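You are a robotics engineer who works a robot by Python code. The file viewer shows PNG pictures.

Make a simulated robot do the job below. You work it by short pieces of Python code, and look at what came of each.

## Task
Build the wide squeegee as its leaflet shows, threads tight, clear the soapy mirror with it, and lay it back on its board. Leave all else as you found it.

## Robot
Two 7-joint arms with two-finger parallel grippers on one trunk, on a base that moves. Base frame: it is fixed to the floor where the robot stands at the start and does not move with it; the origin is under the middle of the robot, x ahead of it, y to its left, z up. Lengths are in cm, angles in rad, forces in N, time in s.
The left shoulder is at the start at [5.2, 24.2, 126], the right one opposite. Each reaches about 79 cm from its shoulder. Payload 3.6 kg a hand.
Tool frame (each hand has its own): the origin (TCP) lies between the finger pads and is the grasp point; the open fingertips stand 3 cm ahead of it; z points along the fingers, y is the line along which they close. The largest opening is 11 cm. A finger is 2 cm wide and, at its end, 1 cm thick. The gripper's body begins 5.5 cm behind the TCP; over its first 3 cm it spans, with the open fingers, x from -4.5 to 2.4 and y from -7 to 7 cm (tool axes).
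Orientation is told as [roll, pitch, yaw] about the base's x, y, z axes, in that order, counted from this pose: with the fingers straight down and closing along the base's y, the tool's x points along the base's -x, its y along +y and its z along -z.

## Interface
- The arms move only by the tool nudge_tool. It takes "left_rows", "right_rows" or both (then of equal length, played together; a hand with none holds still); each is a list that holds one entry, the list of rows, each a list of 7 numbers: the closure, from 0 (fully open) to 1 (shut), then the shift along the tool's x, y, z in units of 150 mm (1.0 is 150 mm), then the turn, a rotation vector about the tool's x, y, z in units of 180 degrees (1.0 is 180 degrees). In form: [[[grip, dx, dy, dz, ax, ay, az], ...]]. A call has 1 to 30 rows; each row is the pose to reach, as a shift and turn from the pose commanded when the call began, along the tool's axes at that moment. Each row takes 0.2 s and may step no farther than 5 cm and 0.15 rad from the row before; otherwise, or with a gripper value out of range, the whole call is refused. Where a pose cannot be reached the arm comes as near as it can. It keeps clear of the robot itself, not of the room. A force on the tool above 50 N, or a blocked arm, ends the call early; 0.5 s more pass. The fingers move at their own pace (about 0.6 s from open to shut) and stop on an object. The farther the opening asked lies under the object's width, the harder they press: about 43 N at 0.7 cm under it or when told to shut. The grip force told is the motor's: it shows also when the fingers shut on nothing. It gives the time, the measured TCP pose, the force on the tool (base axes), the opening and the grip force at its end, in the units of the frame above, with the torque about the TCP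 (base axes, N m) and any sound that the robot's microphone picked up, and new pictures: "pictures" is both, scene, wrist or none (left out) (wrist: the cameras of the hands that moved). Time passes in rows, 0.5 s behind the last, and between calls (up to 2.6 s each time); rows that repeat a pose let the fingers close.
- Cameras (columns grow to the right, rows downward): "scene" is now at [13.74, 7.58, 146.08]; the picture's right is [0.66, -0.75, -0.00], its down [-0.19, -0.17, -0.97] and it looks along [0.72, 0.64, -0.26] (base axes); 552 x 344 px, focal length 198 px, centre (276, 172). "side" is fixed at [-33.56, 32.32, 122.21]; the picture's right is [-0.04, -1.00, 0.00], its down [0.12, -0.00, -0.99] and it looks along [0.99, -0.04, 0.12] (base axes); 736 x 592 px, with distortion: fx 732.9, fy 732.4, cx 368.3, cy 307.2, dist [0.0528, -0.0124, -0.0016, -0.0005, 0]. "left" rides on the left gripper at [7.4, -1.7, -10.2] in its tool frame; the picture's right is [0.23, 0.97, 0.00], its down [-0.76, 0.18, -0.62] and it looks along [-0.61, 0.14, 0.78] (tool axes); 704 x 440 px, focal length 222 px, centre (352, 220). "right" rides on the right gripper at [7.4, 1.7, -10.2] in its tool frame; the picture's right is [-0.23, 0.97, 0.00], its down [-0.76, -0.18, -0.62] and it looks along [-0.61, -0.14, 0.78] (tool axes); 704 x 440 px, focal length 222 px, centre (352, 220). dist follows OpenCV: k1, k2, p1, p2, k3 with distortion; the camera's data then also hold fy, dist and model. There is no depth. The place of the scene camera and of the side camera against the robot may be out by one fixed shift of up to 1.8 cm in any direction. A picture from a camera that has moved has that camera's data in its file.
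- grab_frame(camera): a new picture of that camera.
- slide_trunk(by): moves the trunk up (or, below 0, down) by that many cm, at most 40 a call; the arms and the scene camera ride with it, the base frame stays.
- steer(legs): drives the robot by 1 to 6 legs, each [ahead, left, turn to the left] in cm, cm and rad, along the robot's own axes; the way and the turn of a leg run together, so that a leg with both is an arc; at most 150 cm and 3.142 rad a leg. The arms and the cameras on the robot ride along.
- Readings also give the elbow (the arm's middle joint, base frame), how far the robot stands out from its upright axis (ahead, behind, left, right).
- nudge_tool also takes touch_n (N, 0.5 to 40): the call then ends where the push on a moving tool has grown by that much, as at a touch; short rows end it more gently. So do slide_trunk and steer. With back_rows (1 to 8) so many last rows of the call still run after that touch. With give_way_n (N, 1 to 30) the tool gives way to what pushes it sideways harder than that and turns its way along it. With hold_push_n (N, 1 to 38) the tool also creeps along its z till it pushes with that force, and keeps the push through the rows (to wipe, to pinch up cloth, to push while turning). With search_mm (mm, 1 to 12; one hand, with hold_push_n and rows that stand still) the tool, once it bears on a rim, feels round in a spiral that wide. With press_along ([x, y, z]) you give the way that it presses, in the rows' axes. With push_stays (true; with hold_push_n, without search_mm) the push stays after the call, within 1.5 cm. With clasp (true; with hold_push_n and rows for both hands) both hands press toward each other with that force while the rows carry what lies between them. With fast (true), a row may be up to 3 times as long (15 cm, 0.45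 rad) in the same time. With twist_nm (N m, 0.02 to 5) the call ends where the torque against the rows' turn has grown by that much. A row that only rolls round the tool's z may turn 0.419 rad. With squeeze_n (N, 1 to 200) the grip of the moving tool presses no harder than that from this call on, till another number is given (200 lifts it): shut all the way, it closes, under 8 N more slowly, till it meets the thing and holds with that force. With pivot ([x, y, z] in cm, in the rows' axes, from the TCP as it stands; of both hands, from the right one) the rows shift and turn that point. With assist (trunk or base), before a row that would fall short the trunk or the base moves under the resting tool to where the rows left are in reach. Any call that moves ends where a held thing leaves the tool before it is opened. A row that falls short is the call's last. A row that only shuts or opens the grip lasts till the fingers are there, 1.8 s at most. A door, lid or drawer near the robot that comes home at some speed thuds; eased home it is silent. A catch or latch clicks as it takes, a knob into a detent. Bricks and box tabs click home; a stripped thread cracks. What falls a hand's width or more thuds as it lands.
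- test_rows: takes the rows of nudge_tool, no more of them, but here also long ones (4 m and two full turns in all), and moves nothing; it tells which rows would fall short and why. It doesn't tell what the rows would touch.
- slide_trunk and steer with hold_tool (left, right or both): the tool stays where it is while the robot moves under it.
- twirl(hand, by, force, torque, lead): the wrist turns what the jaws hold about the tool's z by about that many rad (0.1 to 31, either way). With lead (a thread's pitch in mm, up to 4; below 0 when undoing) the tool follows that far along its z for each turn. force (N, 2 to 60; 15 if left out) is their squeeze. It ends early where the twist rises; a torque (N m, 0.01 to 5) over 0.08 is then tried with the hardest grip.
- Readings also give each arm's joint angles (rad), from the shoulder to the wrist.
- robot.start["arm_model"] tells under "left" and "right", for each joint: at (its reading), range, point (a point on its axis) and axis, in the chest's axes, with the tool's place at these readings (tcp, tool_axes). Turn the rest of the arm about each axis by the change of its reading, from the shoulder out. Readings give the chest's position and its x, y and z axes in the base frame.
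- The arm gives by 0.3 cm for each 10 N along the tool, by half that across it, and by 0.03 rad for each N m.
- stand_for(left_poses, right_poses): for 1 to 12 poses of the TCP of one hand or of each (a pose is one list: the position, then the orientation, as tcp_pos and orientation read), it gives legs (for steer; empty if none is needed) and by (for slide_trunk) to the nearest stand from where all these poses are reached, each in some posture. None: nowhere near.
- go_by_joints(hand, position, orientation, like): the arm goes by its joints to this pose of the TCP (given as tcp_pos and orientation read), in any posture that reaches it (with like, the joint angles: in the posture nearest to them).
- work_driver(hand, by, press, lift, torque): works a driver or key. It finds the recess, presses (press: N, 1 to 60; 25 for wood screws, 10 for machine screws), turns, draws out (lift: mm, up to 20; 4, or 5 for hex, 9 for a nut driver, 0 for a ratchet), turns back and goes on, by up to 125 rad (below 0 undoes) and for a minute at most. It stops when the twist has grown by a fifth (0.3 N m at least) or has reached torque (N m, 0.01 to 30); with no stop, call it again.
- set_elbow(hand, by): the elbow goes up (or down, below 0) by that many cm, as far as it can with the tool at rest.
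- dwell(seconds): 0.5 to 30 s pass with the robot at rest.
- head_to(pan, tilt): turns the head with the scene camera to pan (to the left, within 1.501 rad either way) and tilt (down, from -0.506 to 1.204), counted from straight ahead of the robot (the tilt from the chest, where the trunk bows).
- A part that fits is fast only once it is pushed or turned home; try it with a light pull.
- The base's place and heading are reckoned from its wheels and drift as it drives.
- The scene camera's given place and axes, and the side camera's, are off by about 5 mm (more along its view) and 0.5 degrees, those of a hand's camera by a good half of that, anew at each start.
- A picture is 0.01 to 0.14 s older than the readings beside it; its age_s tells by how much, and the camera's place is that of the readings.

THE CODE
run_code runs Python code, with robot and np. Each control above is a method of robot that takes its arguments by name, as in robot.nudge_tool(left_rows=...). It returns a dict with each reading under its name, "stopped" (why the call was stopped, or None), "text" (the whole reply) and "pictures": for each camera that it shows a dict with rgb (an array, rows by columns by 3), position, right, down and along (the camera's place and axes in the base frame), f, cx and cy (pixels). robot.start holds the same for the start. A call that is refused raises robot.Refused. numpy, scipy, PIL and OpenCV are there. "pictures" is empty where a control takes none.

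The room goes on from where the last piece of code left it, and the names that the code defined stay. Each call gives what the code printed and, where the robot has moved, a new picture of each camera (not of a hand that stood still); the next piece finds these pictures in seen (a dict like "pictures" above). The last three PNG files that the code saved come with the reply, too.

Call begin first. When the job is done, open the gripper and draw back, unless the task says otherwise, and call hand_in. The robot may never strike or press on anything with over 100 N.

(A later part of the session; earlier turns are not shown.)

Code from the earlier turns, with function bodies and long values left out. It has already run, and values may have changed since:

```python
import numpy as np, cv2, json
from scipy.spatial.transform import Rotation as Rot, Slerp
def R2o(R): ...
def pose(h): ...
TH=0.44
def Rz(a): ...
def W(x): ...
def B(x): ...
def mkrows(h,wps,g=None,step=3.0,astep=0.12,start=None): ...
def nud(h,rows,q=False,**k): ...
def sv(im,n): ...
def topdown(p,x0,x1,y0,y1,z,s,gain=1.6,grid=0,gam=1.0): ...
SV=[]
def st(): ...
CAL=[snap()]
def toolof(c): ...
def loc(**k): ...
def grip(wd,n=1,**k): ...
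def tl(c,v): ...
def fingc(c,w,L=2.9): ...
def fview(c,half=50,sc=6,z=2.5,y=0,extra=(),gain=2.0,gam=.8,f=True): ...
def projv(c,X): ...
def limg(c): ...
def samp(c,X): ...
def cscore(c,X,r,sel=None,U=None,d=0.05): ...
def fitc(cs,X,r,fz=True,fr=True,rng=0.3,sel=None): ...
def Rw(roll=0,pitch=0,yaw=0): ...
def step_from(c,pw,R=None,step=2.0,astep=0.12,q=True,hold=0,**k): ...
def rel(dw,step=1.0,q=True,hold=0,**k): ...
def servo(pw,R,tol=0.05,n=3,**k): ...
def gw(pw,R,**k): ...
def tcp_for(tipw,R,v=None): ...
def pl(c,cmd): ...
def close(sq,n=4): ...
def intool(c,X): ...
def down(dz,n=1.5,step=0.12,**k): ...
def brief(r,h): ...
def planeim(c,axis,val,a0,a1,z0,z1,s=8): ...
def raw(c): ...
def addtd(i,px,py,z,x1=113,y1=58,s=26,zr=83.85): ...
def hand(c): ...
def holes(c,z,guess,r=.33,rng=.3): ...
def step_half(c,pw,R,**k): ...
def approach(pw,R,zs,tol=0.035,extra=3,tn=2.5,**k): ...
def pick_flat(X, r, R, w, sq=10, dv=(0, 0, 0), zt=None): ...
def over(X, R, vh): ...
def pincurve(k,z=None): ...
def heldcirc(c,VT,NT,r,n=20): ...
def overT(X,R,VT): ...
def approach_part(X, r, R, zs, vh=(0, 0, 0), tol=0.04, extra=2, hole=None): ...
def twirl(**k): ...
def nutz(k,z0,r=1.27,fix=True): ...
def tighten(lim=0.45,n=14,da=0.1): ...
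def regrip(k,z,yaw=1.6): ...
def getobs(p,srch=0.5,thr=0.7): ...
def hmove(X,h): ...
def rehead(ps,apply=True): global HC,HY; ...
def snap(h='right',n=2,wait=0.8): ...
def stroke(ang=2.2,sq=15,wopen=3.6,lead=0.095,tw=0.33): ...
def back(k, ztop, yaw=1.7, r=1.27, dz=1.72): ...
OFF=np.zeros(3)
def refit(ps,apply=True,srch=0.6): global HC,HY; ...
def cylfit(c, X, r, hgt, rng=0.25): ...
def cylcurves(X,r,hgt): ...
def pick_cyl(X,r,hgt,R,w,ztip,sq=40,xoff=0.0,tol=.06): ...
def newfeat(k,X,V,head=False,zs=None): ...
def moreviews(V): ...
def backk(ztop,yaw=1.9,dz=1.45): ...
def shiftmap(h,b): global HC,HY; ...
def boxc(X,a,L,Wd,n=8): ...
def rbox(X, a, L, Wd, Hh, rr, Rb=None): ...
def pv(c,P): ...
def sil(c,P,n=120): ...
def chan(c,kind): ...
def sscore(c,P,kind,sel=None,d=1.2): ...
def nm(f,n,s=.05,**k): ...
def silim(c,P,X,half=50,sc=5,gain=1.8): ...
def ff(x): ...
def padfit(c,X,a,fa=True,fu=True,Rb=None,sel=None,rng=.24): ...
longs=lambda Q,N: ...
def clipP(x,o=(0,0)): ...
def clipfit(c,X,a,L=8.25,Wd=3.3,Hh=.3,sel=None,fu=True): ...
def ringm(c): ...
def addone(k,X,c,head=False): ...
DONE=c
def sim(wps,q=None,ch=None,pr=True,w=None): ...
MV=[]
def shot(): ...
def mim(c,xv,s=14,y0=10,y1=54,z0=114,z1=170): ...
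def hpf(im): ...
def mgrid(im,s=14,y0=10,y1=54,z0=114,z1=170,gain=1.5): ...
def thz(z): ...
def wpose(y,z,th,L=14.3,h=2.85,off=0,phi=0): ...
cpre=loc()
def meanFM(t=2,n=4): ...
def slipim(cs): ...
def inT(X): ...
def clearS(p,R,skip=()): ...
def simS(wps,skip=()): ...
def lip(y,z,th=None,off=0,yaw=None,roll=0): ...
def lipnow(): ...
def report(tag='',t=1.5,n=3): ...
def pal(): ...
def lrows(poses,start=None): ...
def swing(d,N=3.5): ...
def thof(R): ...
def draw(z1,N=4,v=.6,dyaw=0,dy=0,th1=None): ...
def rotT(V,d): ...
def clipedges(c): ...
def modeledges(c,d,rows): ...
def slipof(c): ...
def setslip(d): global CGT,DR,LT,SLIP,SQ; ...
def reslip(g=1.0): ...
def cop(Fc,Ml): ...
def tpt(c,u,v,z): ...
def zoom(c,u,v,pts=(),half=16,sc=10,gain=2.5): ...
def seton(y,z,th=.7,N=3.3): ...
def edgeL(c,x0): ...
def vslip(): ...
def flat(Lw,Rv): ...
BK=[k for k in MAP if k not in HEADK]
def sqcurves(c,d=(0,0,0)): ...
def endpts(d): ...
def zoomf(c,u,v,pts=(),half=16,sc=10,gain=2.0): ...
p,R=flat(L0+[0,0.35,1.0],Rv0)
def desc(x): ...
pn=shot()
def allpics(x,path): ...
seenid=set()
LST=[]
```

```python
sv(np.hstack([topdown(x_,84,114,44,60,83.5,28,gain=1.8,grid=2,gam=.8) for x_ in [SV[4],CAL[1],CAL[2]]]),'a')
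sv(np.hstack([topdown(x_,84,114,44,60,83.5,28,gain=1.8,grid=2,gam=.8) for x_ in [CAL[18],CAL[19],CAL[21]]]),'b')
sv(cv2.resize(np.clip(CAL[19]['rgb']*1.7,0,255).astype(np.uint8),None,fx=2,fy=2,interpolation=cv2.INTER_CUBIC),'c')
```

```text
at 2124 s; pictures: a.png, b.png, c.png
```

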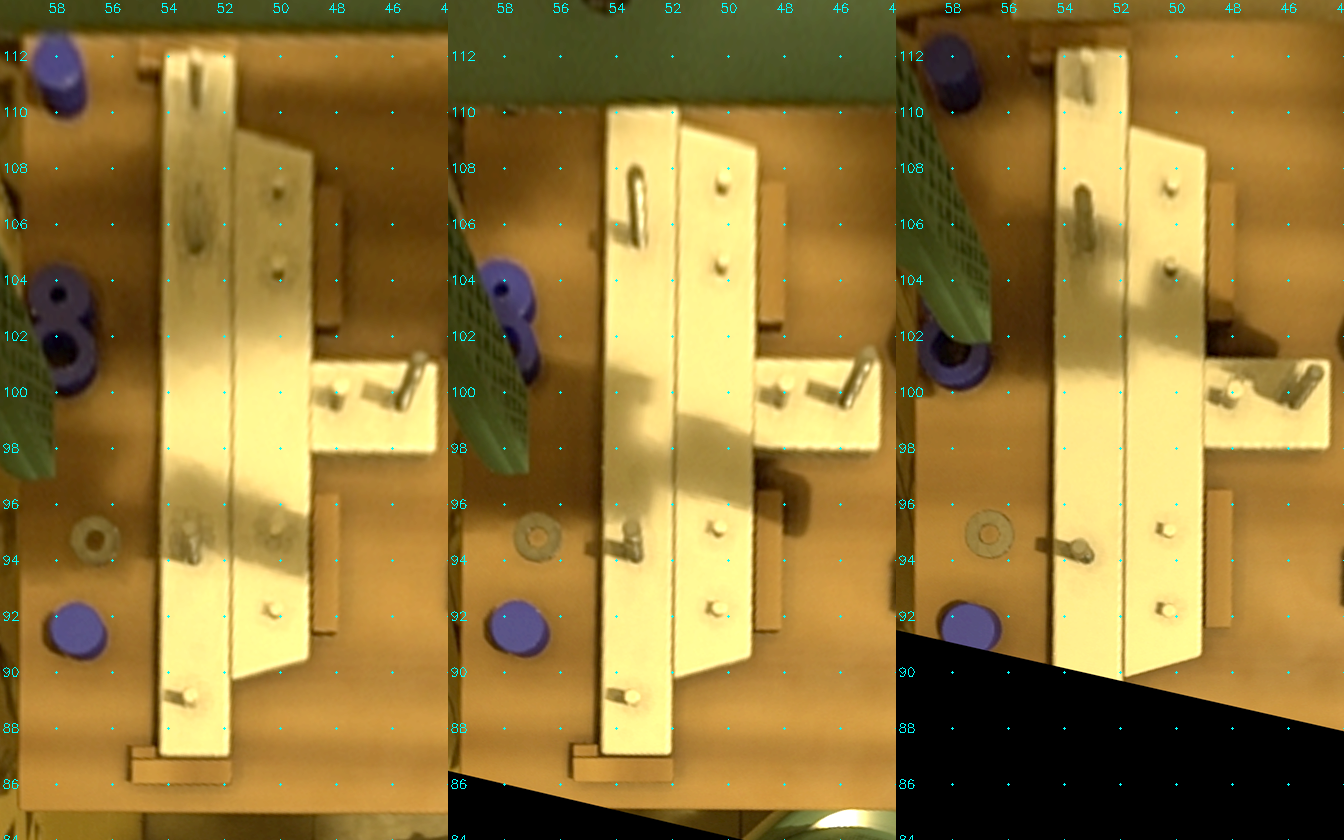

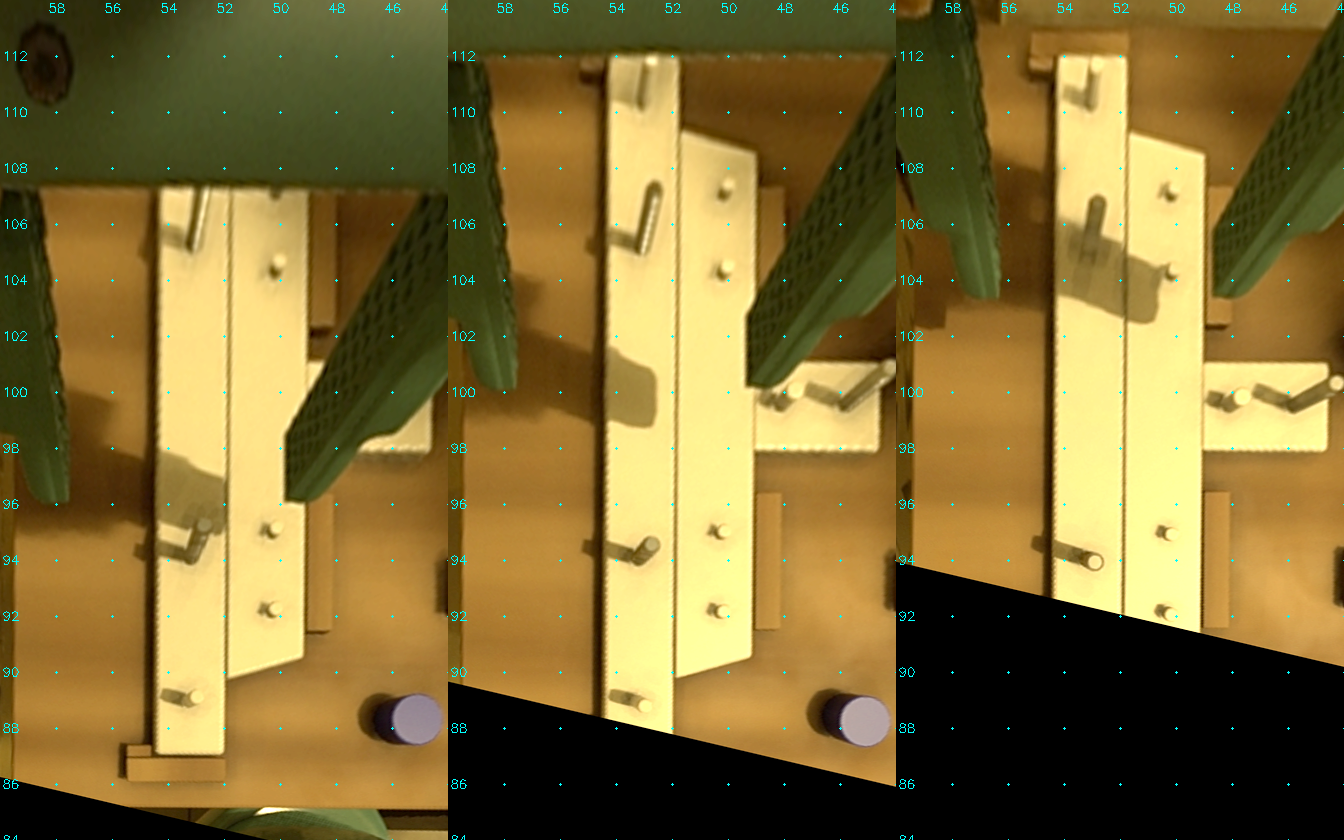

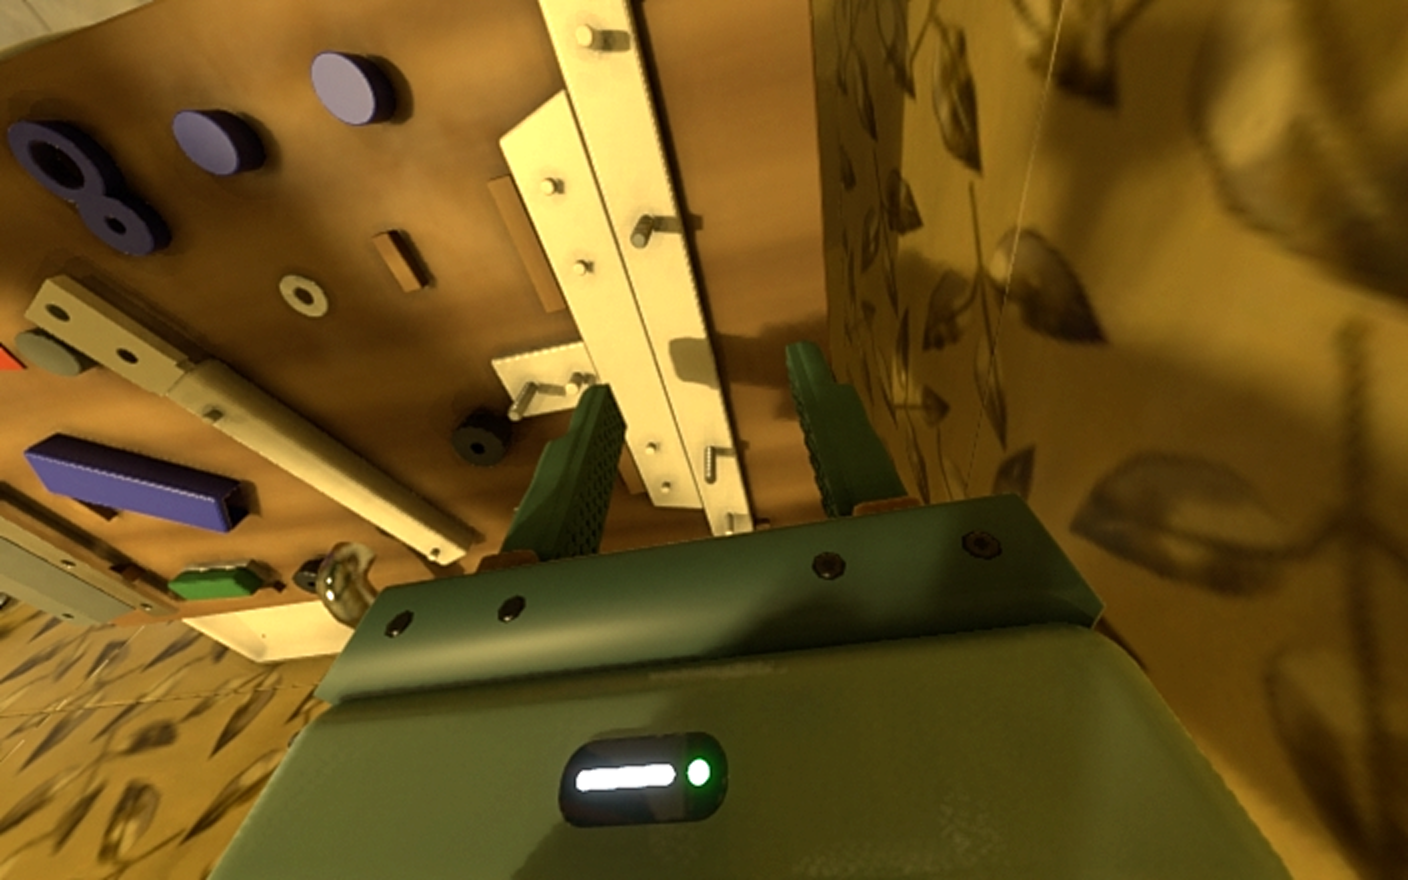

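```python
rel([0,0,0.35],0.3)
print(meanFM(1,2))
c=loc(keys=BK)
r=step_from(c,[98.17,43.38,86.8],R,step=.3,touch_n=2.0)
c=loc(keys=BK);print(meanFM(1,2))
for i in range(8):
    r=rel([0,0,-0.1],0.1)
    F,M=meanFM(1,2);z_=W(pose('right')[0]+OFF)
    print(z_.round(2),F,M)
    if F[2]>-1.9: break
c=loc(keys=BK)
```

```text
(array([ 0.11, -0.13, -3.63]), array([-0.134, -0.003, -0.01 ]))
loc [98.23 43.1  86.79] [-0.001  0.314  1.5  ] read [98.17 43.05 86.74] n 1 / 1 med 0.0
loc [98.16 43.41 86.84] [0.    0.318 1.508] read [98.25 43.57 86.81] n 2 / 2 med 0.15000000000000002
(array([-0.08,  0.09, -3.16]), array([-0.142, -0.032, -0.005]))
[98.07 43.53 86.77] [-0.02  0.02 -3.2 ] [-0.15  -0.012 -0.01 ]
[98.04 43.56 86.51] [-0.05 -0.21 -3.22] [-0.146  0.019 -0.01 ]
[98.07 43.51 86.56] [-0.44 -1.53 -1.96] [-0.036  0.1   -0.145]
[98.04 43.39 86.53] [ 0.14 -0.73 -1.48] [ 0.073  0.214 -0.14 ]
loc [98.06 43.45 86.47] [0.006 0.312 1.506] read [98.04 43.39 86.53] n 1 / 1 med 0.0
at 2135 s; pictures: scene, side
```

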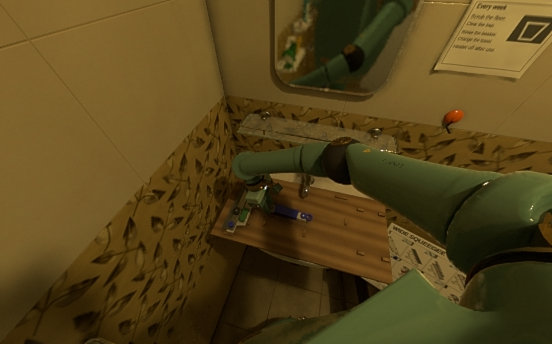

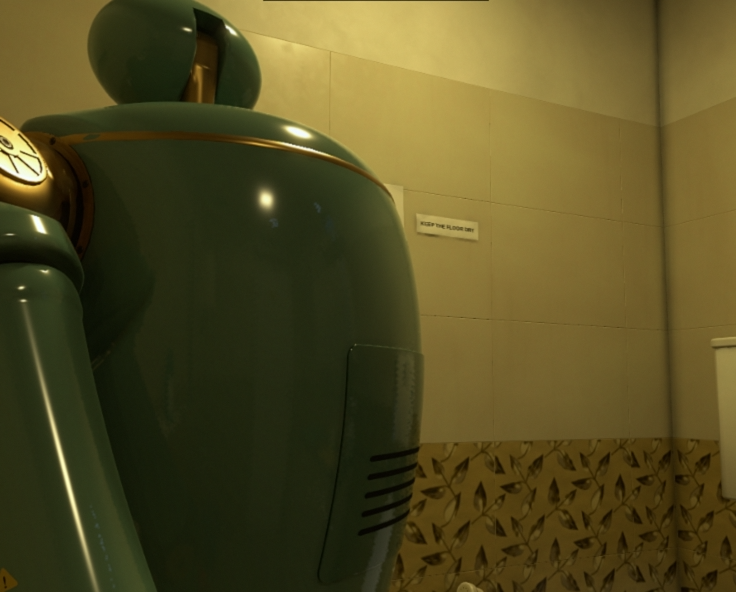

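```python
FF=np.array([0,0,-3.15]);MF=np.array([-0.145,-0.005,-0.005])
def cp():
    F,M=meanFM(1.5,3);dF=F-FF;dM=M-MF;z0=-0.025
    x=(z0*dF[0]-dM[1])/max(dF[2],.3)*100;y=(dM[0]+z0*dF[1])/max(dF[2],.3)*100
    zz=W(pose('right')[0]+OFF)
    print(zz.round(2),'dF',dF.round(2),'dM',dM.round(3),'cop',round(x,1),round(y,1))
    return dF,dM,x,y,zz
dF,dM,x,y,zz=cp()
for i in range(5):
    if dF[2]<0.8: d=[0,0,-0.08]
    else: d=[0.04*np.clip(-x/6,-1,1),0.04*np.clip(-(y-8.5)/2.5,-1,1),0]
    rel(d,0.1)
    dF,dM,x,y,zz=cp()
    if np.hypot(*dF[:2])>3.5 or zz[2]<86.15: break
```

```text
[98.04 43.39 86.53] dF [ 0.41 -0.16  1.77] dM [ 0.192  0.182 -0.122] cop -10.9 11.1
[98.04 43.39 86.53] dF [-0.04 -0.33  1.84] dM [ 0.197  0.209 -0.105] cop -11.3 11.2
[98.11 43.5  86.28] dF [-0.03  0.14 -0.17] dM [-0.004  0.016  0.012] cop -5.1 -2.5
[98.13 43.4  86.17] dF [ 0.07  0.19 -0.13] dM [ 0.014 -0.014 -0.022] cop 4.1 3.1
[98.16 43.47 86.17] dF [-0.05  0.5   0.18] dM [ 0.033  0.017 -0.058] cop -5.3 6.8
[98.18 43.47 86.12] dF [0.32 0.78 2.24] dM [ 0.027  0.005 -0.045] cop -0.6 0.3
at 2146 s; pictures: scene, right, side
```

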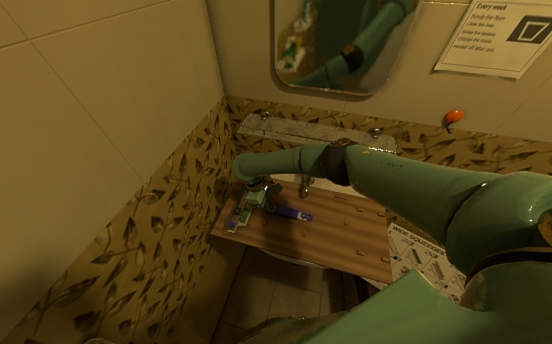

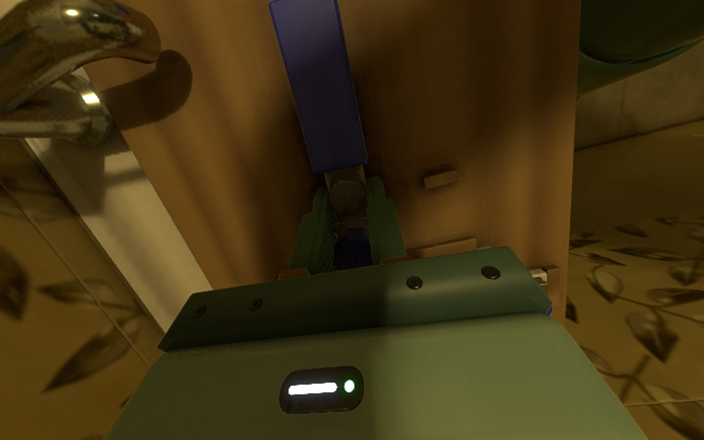

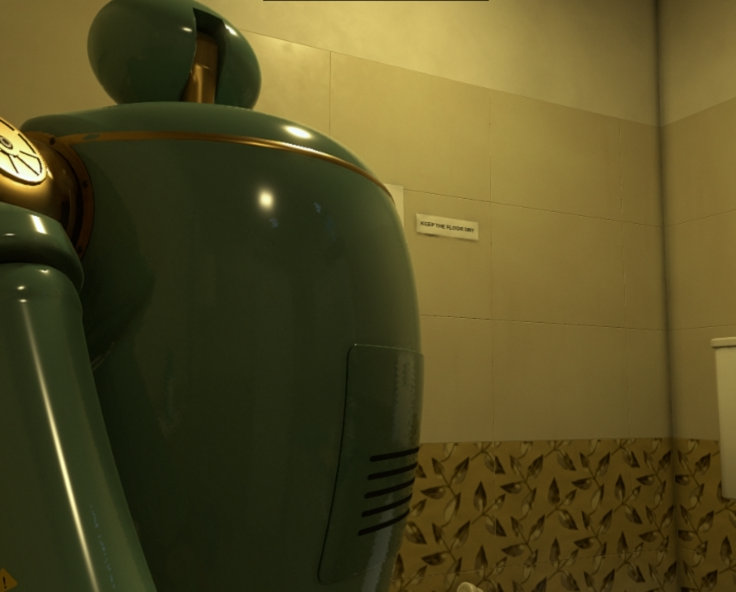

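```python
p_,R_=pose('right')
Rn=Rz(TH)@Rot.from_rotvec([-0.018,0,0]).as_matrix()@Rz(-TH)@R_
rows=mkrows('right',[(p_+B([0,0,0.04]),Rn)],None,0.1,0.006)
nud('right',rows,q=True)
cp()
grip(3.2,4);cp()
grip(4.5,3)
print(st())
r=rel([0,-1.2,4],1.0,touch_n=3)
print(st())
r=rel([0,-1.5,8],2.0)
print(st())
```

```text
[98.2  43.47 86.22] dF [0.18 0.54 0.22] dM [ 0.034 -0.013 -0.032] cop 2.8 6.8
[98.2  43.48 86.19] dF [-0.1   0.19  3.12] dM [ 0.13   0.02  -0.002] cop -0.6 4.0
tcp [98.18 43.4  86.29] [-0.002  0.335  1.504] F [-0.44 -0.23 -0.2 ] w 4.51 elb [ 91.82  25.15 118.4 ] q [ 1.11  0.22 -1.69  0.82  1.81 -1.69  0.44] (1.9, 'fing', 'board')
None
tcp [98.21 42.13 90.07] [-0.002  0.335  1.504] F [-0.23  0.22 -0.2 ] w 4.51 elb [ 94.84  22.84 120.76] q [ 1.18  0.35 -1.69  1.08  1.87 -1.79  0.58] (5.8, 'fing', 'board')
None
tcp [98.09 40.6  98.12] [-0.002  0.333  1.504] F [0.22 0.01 0.5 ] w 4.51 elb [ 97.86  19.89 125.12] q [ 1.33  0.49 -1.7   1.38  2.04 -1.94  0.78] (4.5, 'body', 'glass')
None
at 2156 s; pictures: scene, right, side
```

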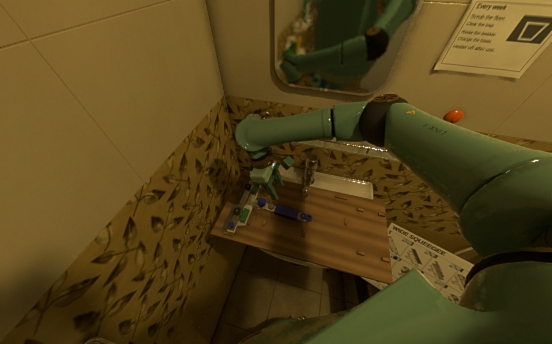

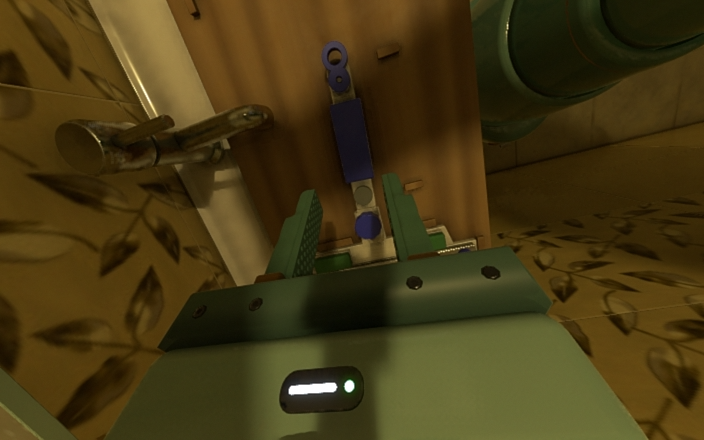

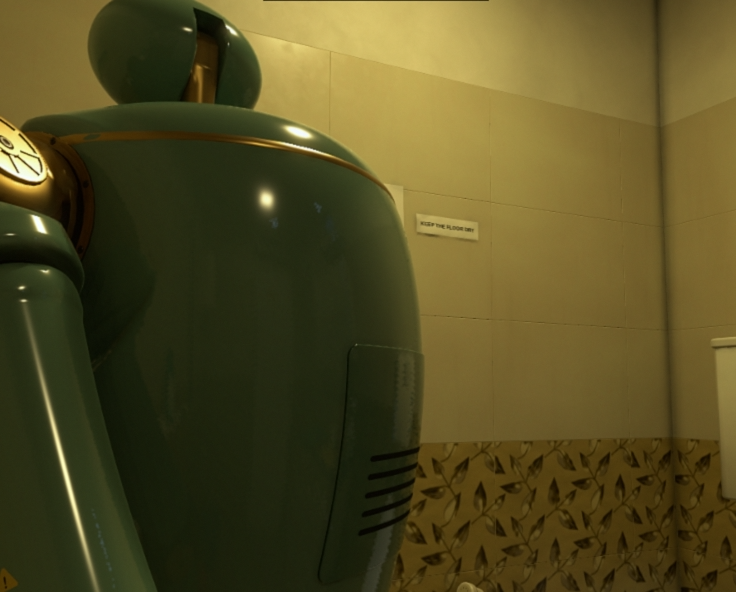

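```python
for c_ in [cpre,DONE]:
    print(W(c_['t']),R2o(Rz(-TH)@c_['Rt']).round(3),c_['w'])
print([ (W(c_['t']).round(1),R2o(Rz(-TH)@c_['Rt']).round(2)) for c_ in MV])
```

```text
[97.68 41.86 96.82] [0.003 0.007 1.195] 5.04
[96.88 40.92 99.37] [-0.003 -0.006 -0.003] 11.0
[(array([110.3,  44. , 124.1]), array([ 0. , -0.9,  0.1])), (array([109.9,  41.8, 144.1]), array([-0.  , -0.91,  0.11])), (array([109.9,  38.2, 163. ]), array([-0. , -0.9,  0.1])), (array([110. ,  26.9, 159.8]), array([ 0. , -0.9,  0.1])), (array([109.9,  27. , 142.1]), array([ 0. , -0.9,  0.1]))]
at 2156 s; pictures: none, as the robot has not moved
```

```python
wps=[([97.68,41.86,97.5],Rw(0,0,1.195)),([96.88,40.92,99.37],Rw(0,0,0))]
o=sim(wps)
if min(x[0][0] for x in o)>1.5 and max(x[1] for x in o)<0.3:
    gw(*wps[0],step=2.5);F1=loc()
    gw(*wps[1],step=2.5);grip(11,4);F2=loc()
    print(st())
    sv(np.hstack([topdown(x_,84,114,24,60,83.8,20,gain=1.8,grid=2,gam=.8) for x_ in [cpre,F1]]),'a')
    sv(np.hstack([topdown(x_,84,114,24,60,83.8,20,gain=1.8,grid=2,gam=.8) for x_ in [DONE,F2]]),'b')
```

```text
[97.7 41.9 97.5] clr (4.1, 'body', 'glass') err 0.01 mg 0.91 [ 1.24  0.66 -1.59  1.61  1.73 -1.59  0.98] elb [ 99.  14. 124.]
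[96.9 40.9 99.4] clr (4.2, 'body', 'glass') err 0.00 mg 0.78 [ 1.33  0.7  -1.67  1.7   1.77 -1.57  2.22] elb [ 99.  13. 126.]
loc [97.76 41.85 97.55] [-0.001 -0.002  1.202] read [97.71 41.92 97.54] n 6 / 12 med 0.75
loc [96.9  40.86 99.39] [-0.     0.001 -0.006] read [96.86 40.86 99.39] n 6 / 10 med 0.45
tcp [96.86 40.86 99.39] [ 0.     0.002 -0.007] F [-0.05  0.13  0.6 ] w 10.99 elb [ 99.42  13.45 126.47] q [ 1.35  0.7  -1.7   1.7   1.78 -1.56  2.23] (8.1, 'body', 'glass')
None
at 2163 s; pictures: scene, right, side, a.png, b.png
```

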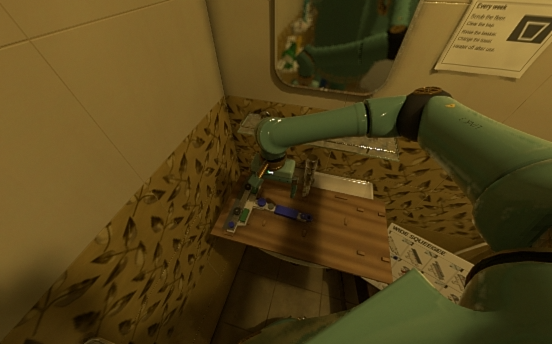

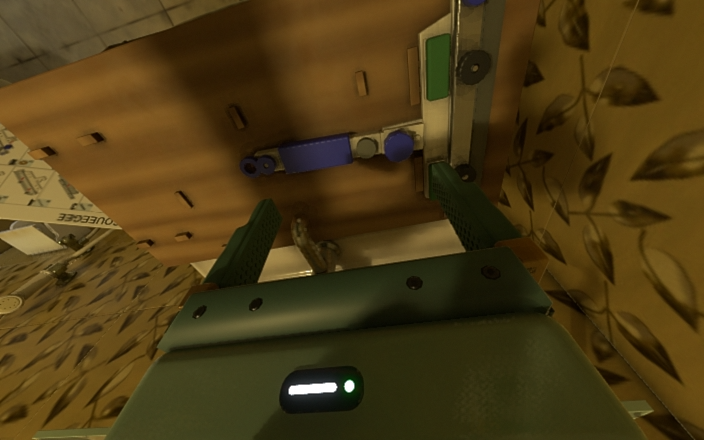

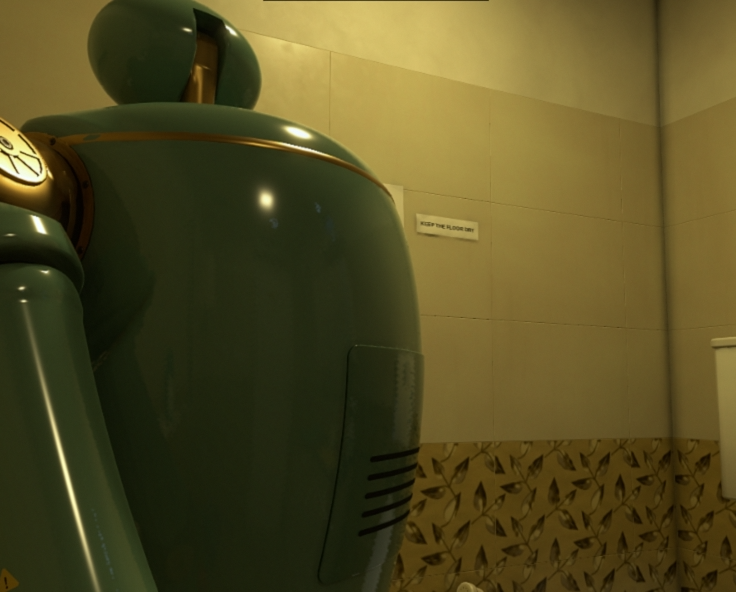

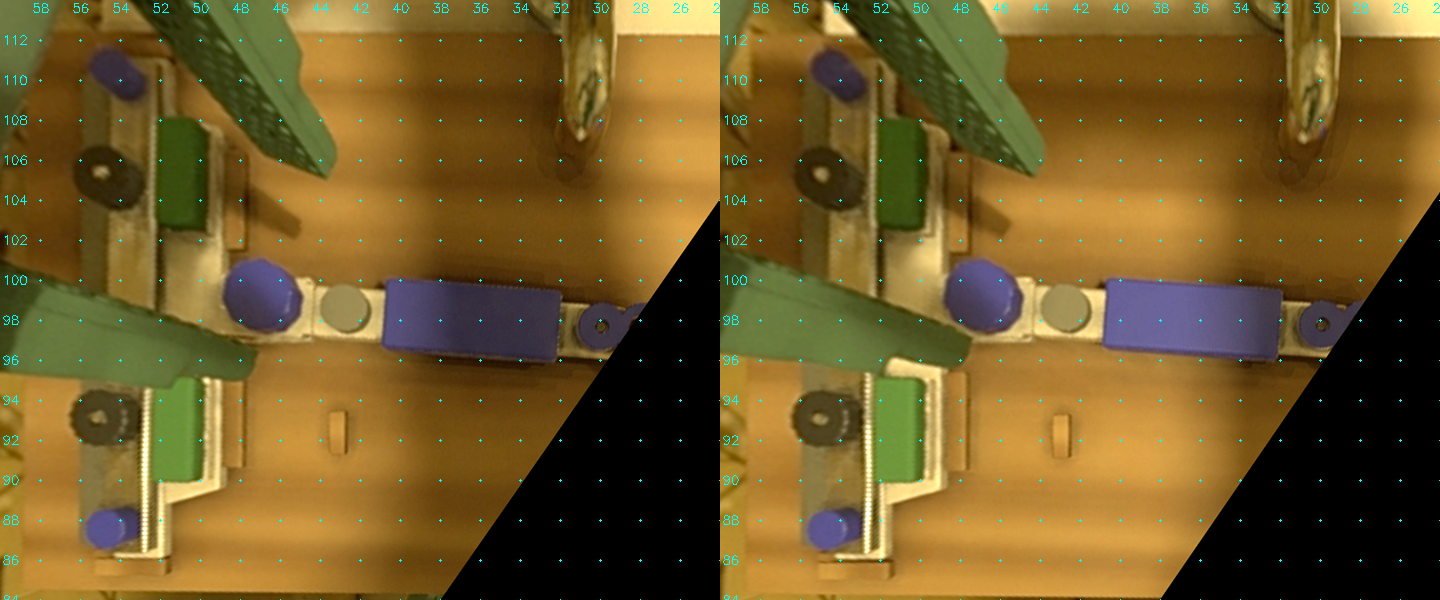

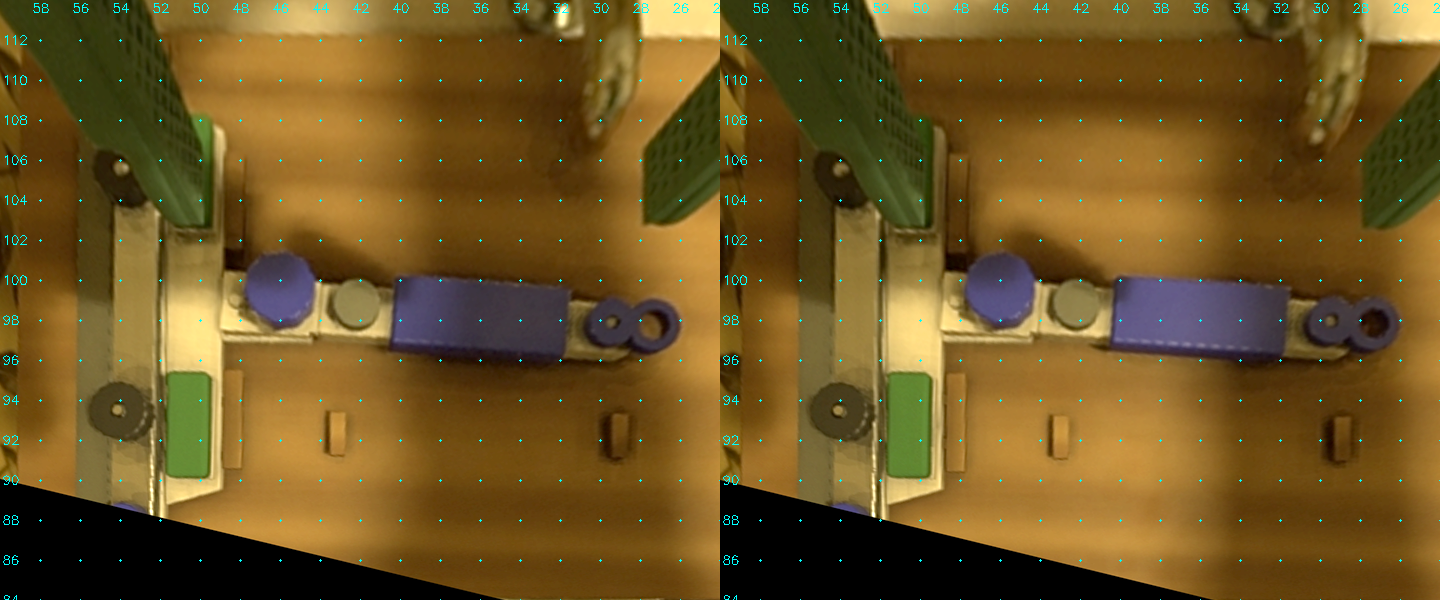

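```python
wps=[([97,38,104],Rw(0,-.2,.2)),([103,42,116],Rw(0,-.6,.1)),([110,44,124],Rw(0,-.9,.1)),([110,42,144],Rw(0,-.9,.1)),([110,38,163],Rw(0,-.9,.1)),([110,27,160],Rw(0,-.9,.1)),([110,27,142],Rw(0,-.9,.1)),([110,27,126],Rw(0,-.9,.1))]
o=sim(wps)
```

```text
[ 97  38 104] clr (8.6, 'body', 'glass') err 0.00 mg 0.53 [ 1.43  0.82 -1.72  1.98  1.65 -1.67  2.25] elb [100.  10. 129.]
[103  42 116] clr (7.5, 'fing', 'glass') err 0.00 mg 0.48 [ 1.7   0.72 -1.74  1.96  1.66 -1.97  2.52] elb [100.  13. 135.]
[110  44 124] clr (8.6, 'fing', 'wallF') err 0.00 mg 0.59 [ 1.79  0.69 -1.73  1.82  1.47 -2.02  2.41] elb [100.  14. 138.]
[110  42 144] clr (7.5, 'body', 'rail') err 0.00 mg 0.62 [ 2.14  0.65 -1.6   1.63  1.89 -2.24  2.21] elb [ 97.  13. 147.]
[110  38 163] clr (8.5, 'fing', 'rail') err 0.00 mg 0.43 [ 2.41  0.44 -1.47  1.02  2.03 -2.43  1.84] elb [ 92.  16. 155.]
[110  27 160] clr (8.6, 'fing', 'wallF') err 0.00 mg 0.35 [ 2.51  0.82 -1.55  1.47  2.23 -2.51  1.96] elb [ 94.   4. 152.]
[110  27 142] clr (8.6, 'fing', 'wallF') err 0.00 mg 0.46 [ 2.25  1.13 -1.62  2.05  1.96 -2.27  2.15] elb [ 96.  -1. 143.]
[110  27 126] clr (8.6, 'fing', 'wallF') err 0.00 mg 0.23 [ 1.92  1.26 -1.76  2.28  1.46 -1.99  2.25] elb [ 97.  -3. 137.]
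at 2163 s; pictures: none, as the robot has not moved
```

```python
grip(0.5,4)
MA=[]
for i,(p_,R_) in enumerate(wps[:5]):
    r=gw(p_,R_,step=3.0)
    if r['stopped']: break
    if i>=2: MA.append(shot())
print(st())
for i,c_ in enumerate(MA):
    sv(np.hstack([mgrid(mim(MV[i],120.4)[0]),mgrid(mim(c_,120.4)[0])]),'abc'[i])
```

```text
tcp [110.01  37.66 163.26] [ 0.004 -0.901  0.1  ] F [0.88 0.47 0.6 ] w 0.56 elb [ 91.41  15.5  155.05] q [ 2.42  0.45 -1.48  1.02  2.04 -2.42  1.82] (9.0, 'fing', 'wallF')
None
at 2175 s; pictures: scene, right, side, a.png, b.png, c.png
```

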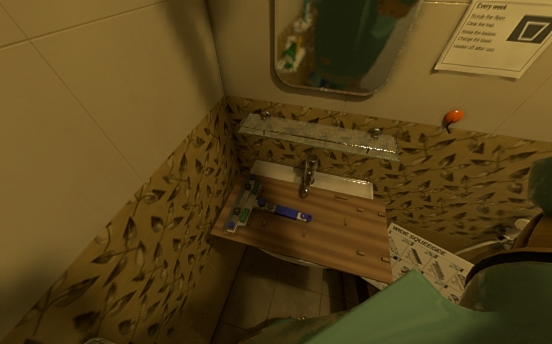

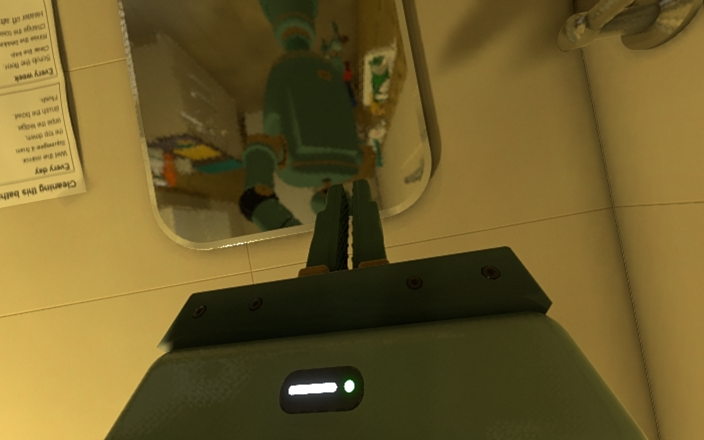

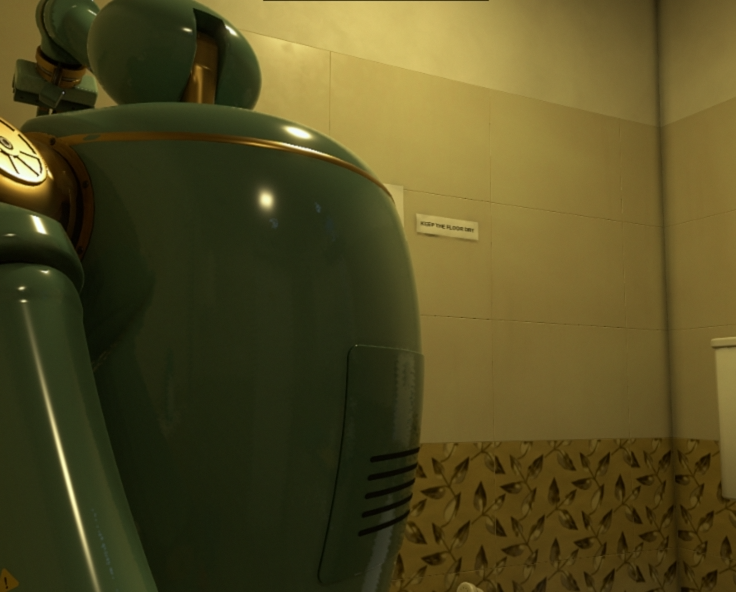

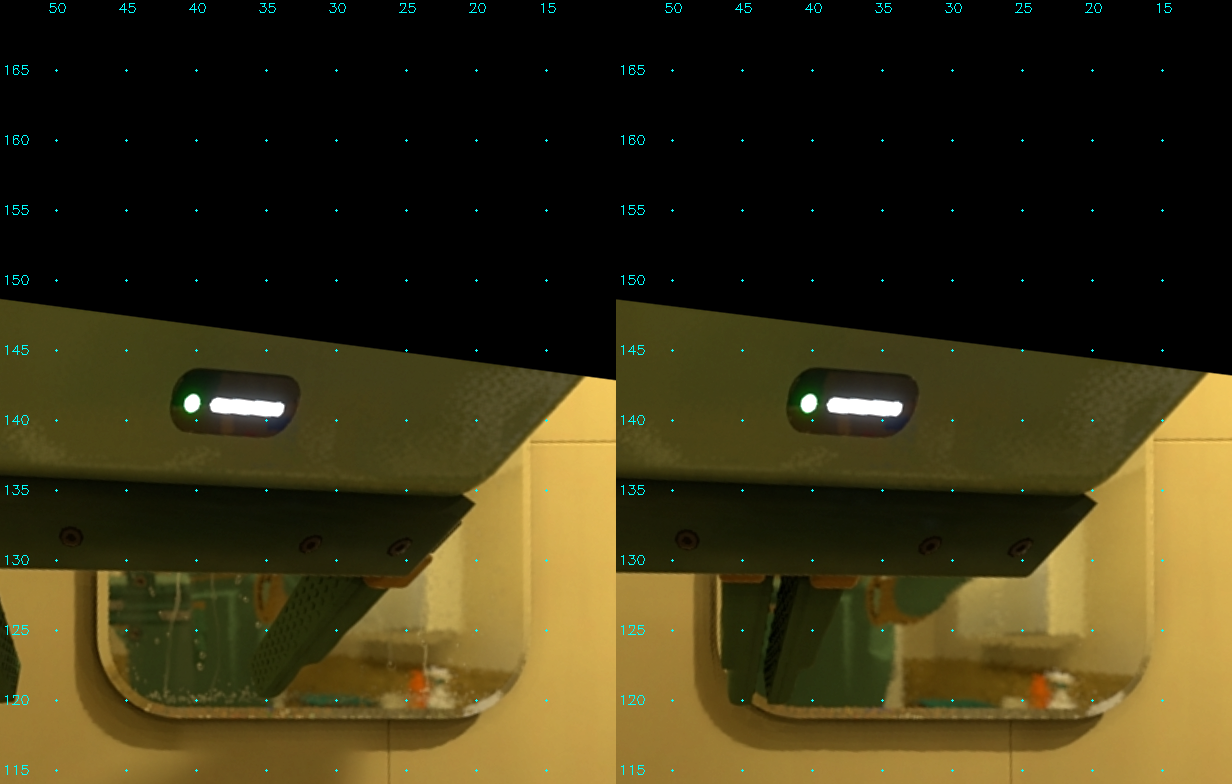

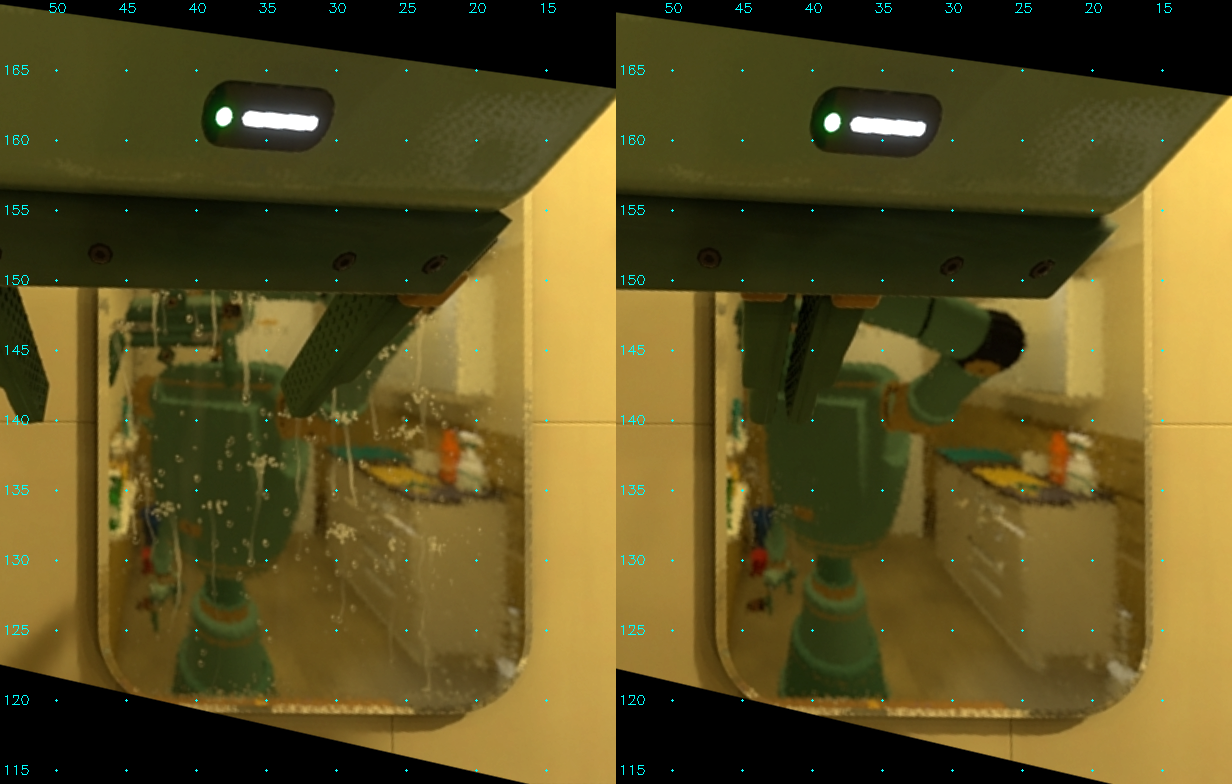

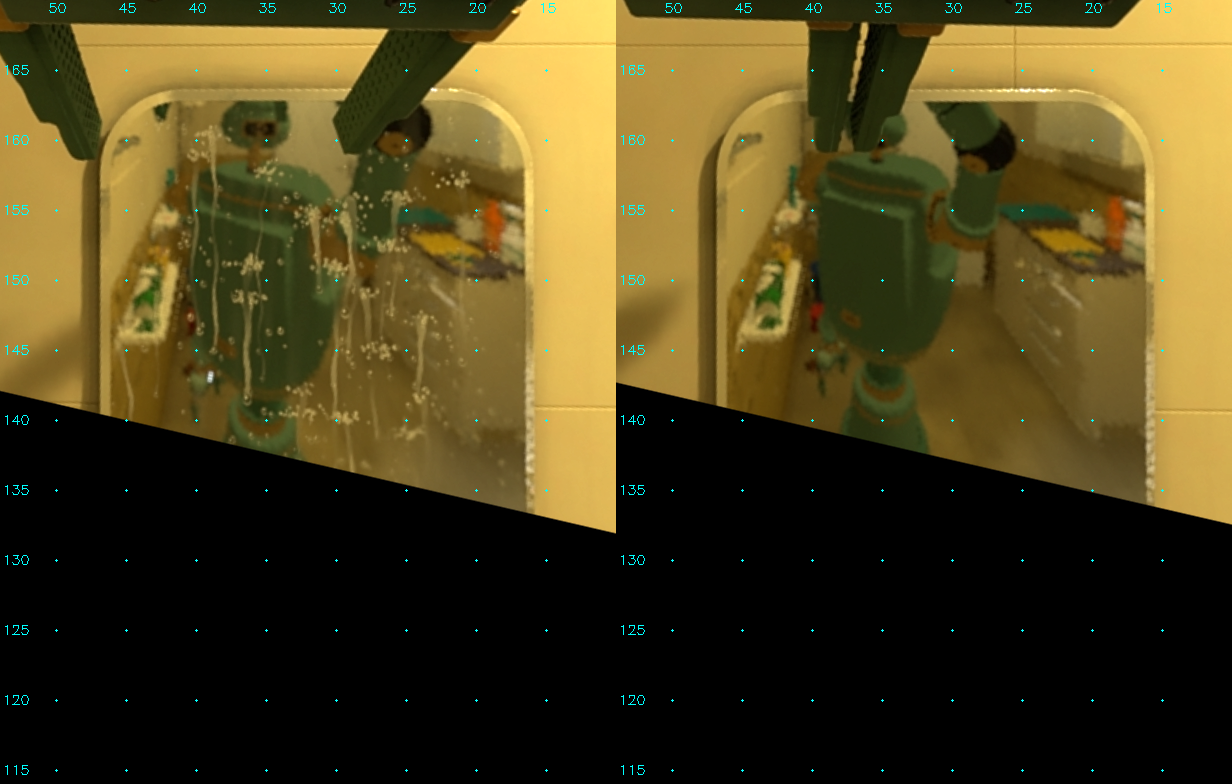

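```python
for (p_,R_) in wps[5:8]:
    r=gw(p_,R_,step=3.0)
    if r['stopped']: break
    MA.append(shot())
print(st())
sv(np.hstack([mgrid(mim(MV[3],120.4)[0]),mgrid(mim(MA[3],120.4)[0])]),'a')
sv(np.hstack([mgrid(mim(MV[4],120.4)[0]),mgrid(mim(MA[4],120.4)[0])]),'b')
sv(np.clip(mim(MA[5],120.4,s=32,y0=12,y1=50,z0=116,z1=133)[0]*1.6,0,255).astype('u1'),'c')
```

```text
tcp [110.04  26.98 125.89] [-0.006 -0.901  0.102] F [0.16 0.81 0.3 ] w 0.56 elb [ 97.    -3.38 136.39] q [ 1.88  1.26 -1.72  2.28  1.46 -2.01  2.26] (9.1, 'fing', 'wallF')
None
at 2181 s; pictures: scene, right, side, a.png, b.png, c.png
```

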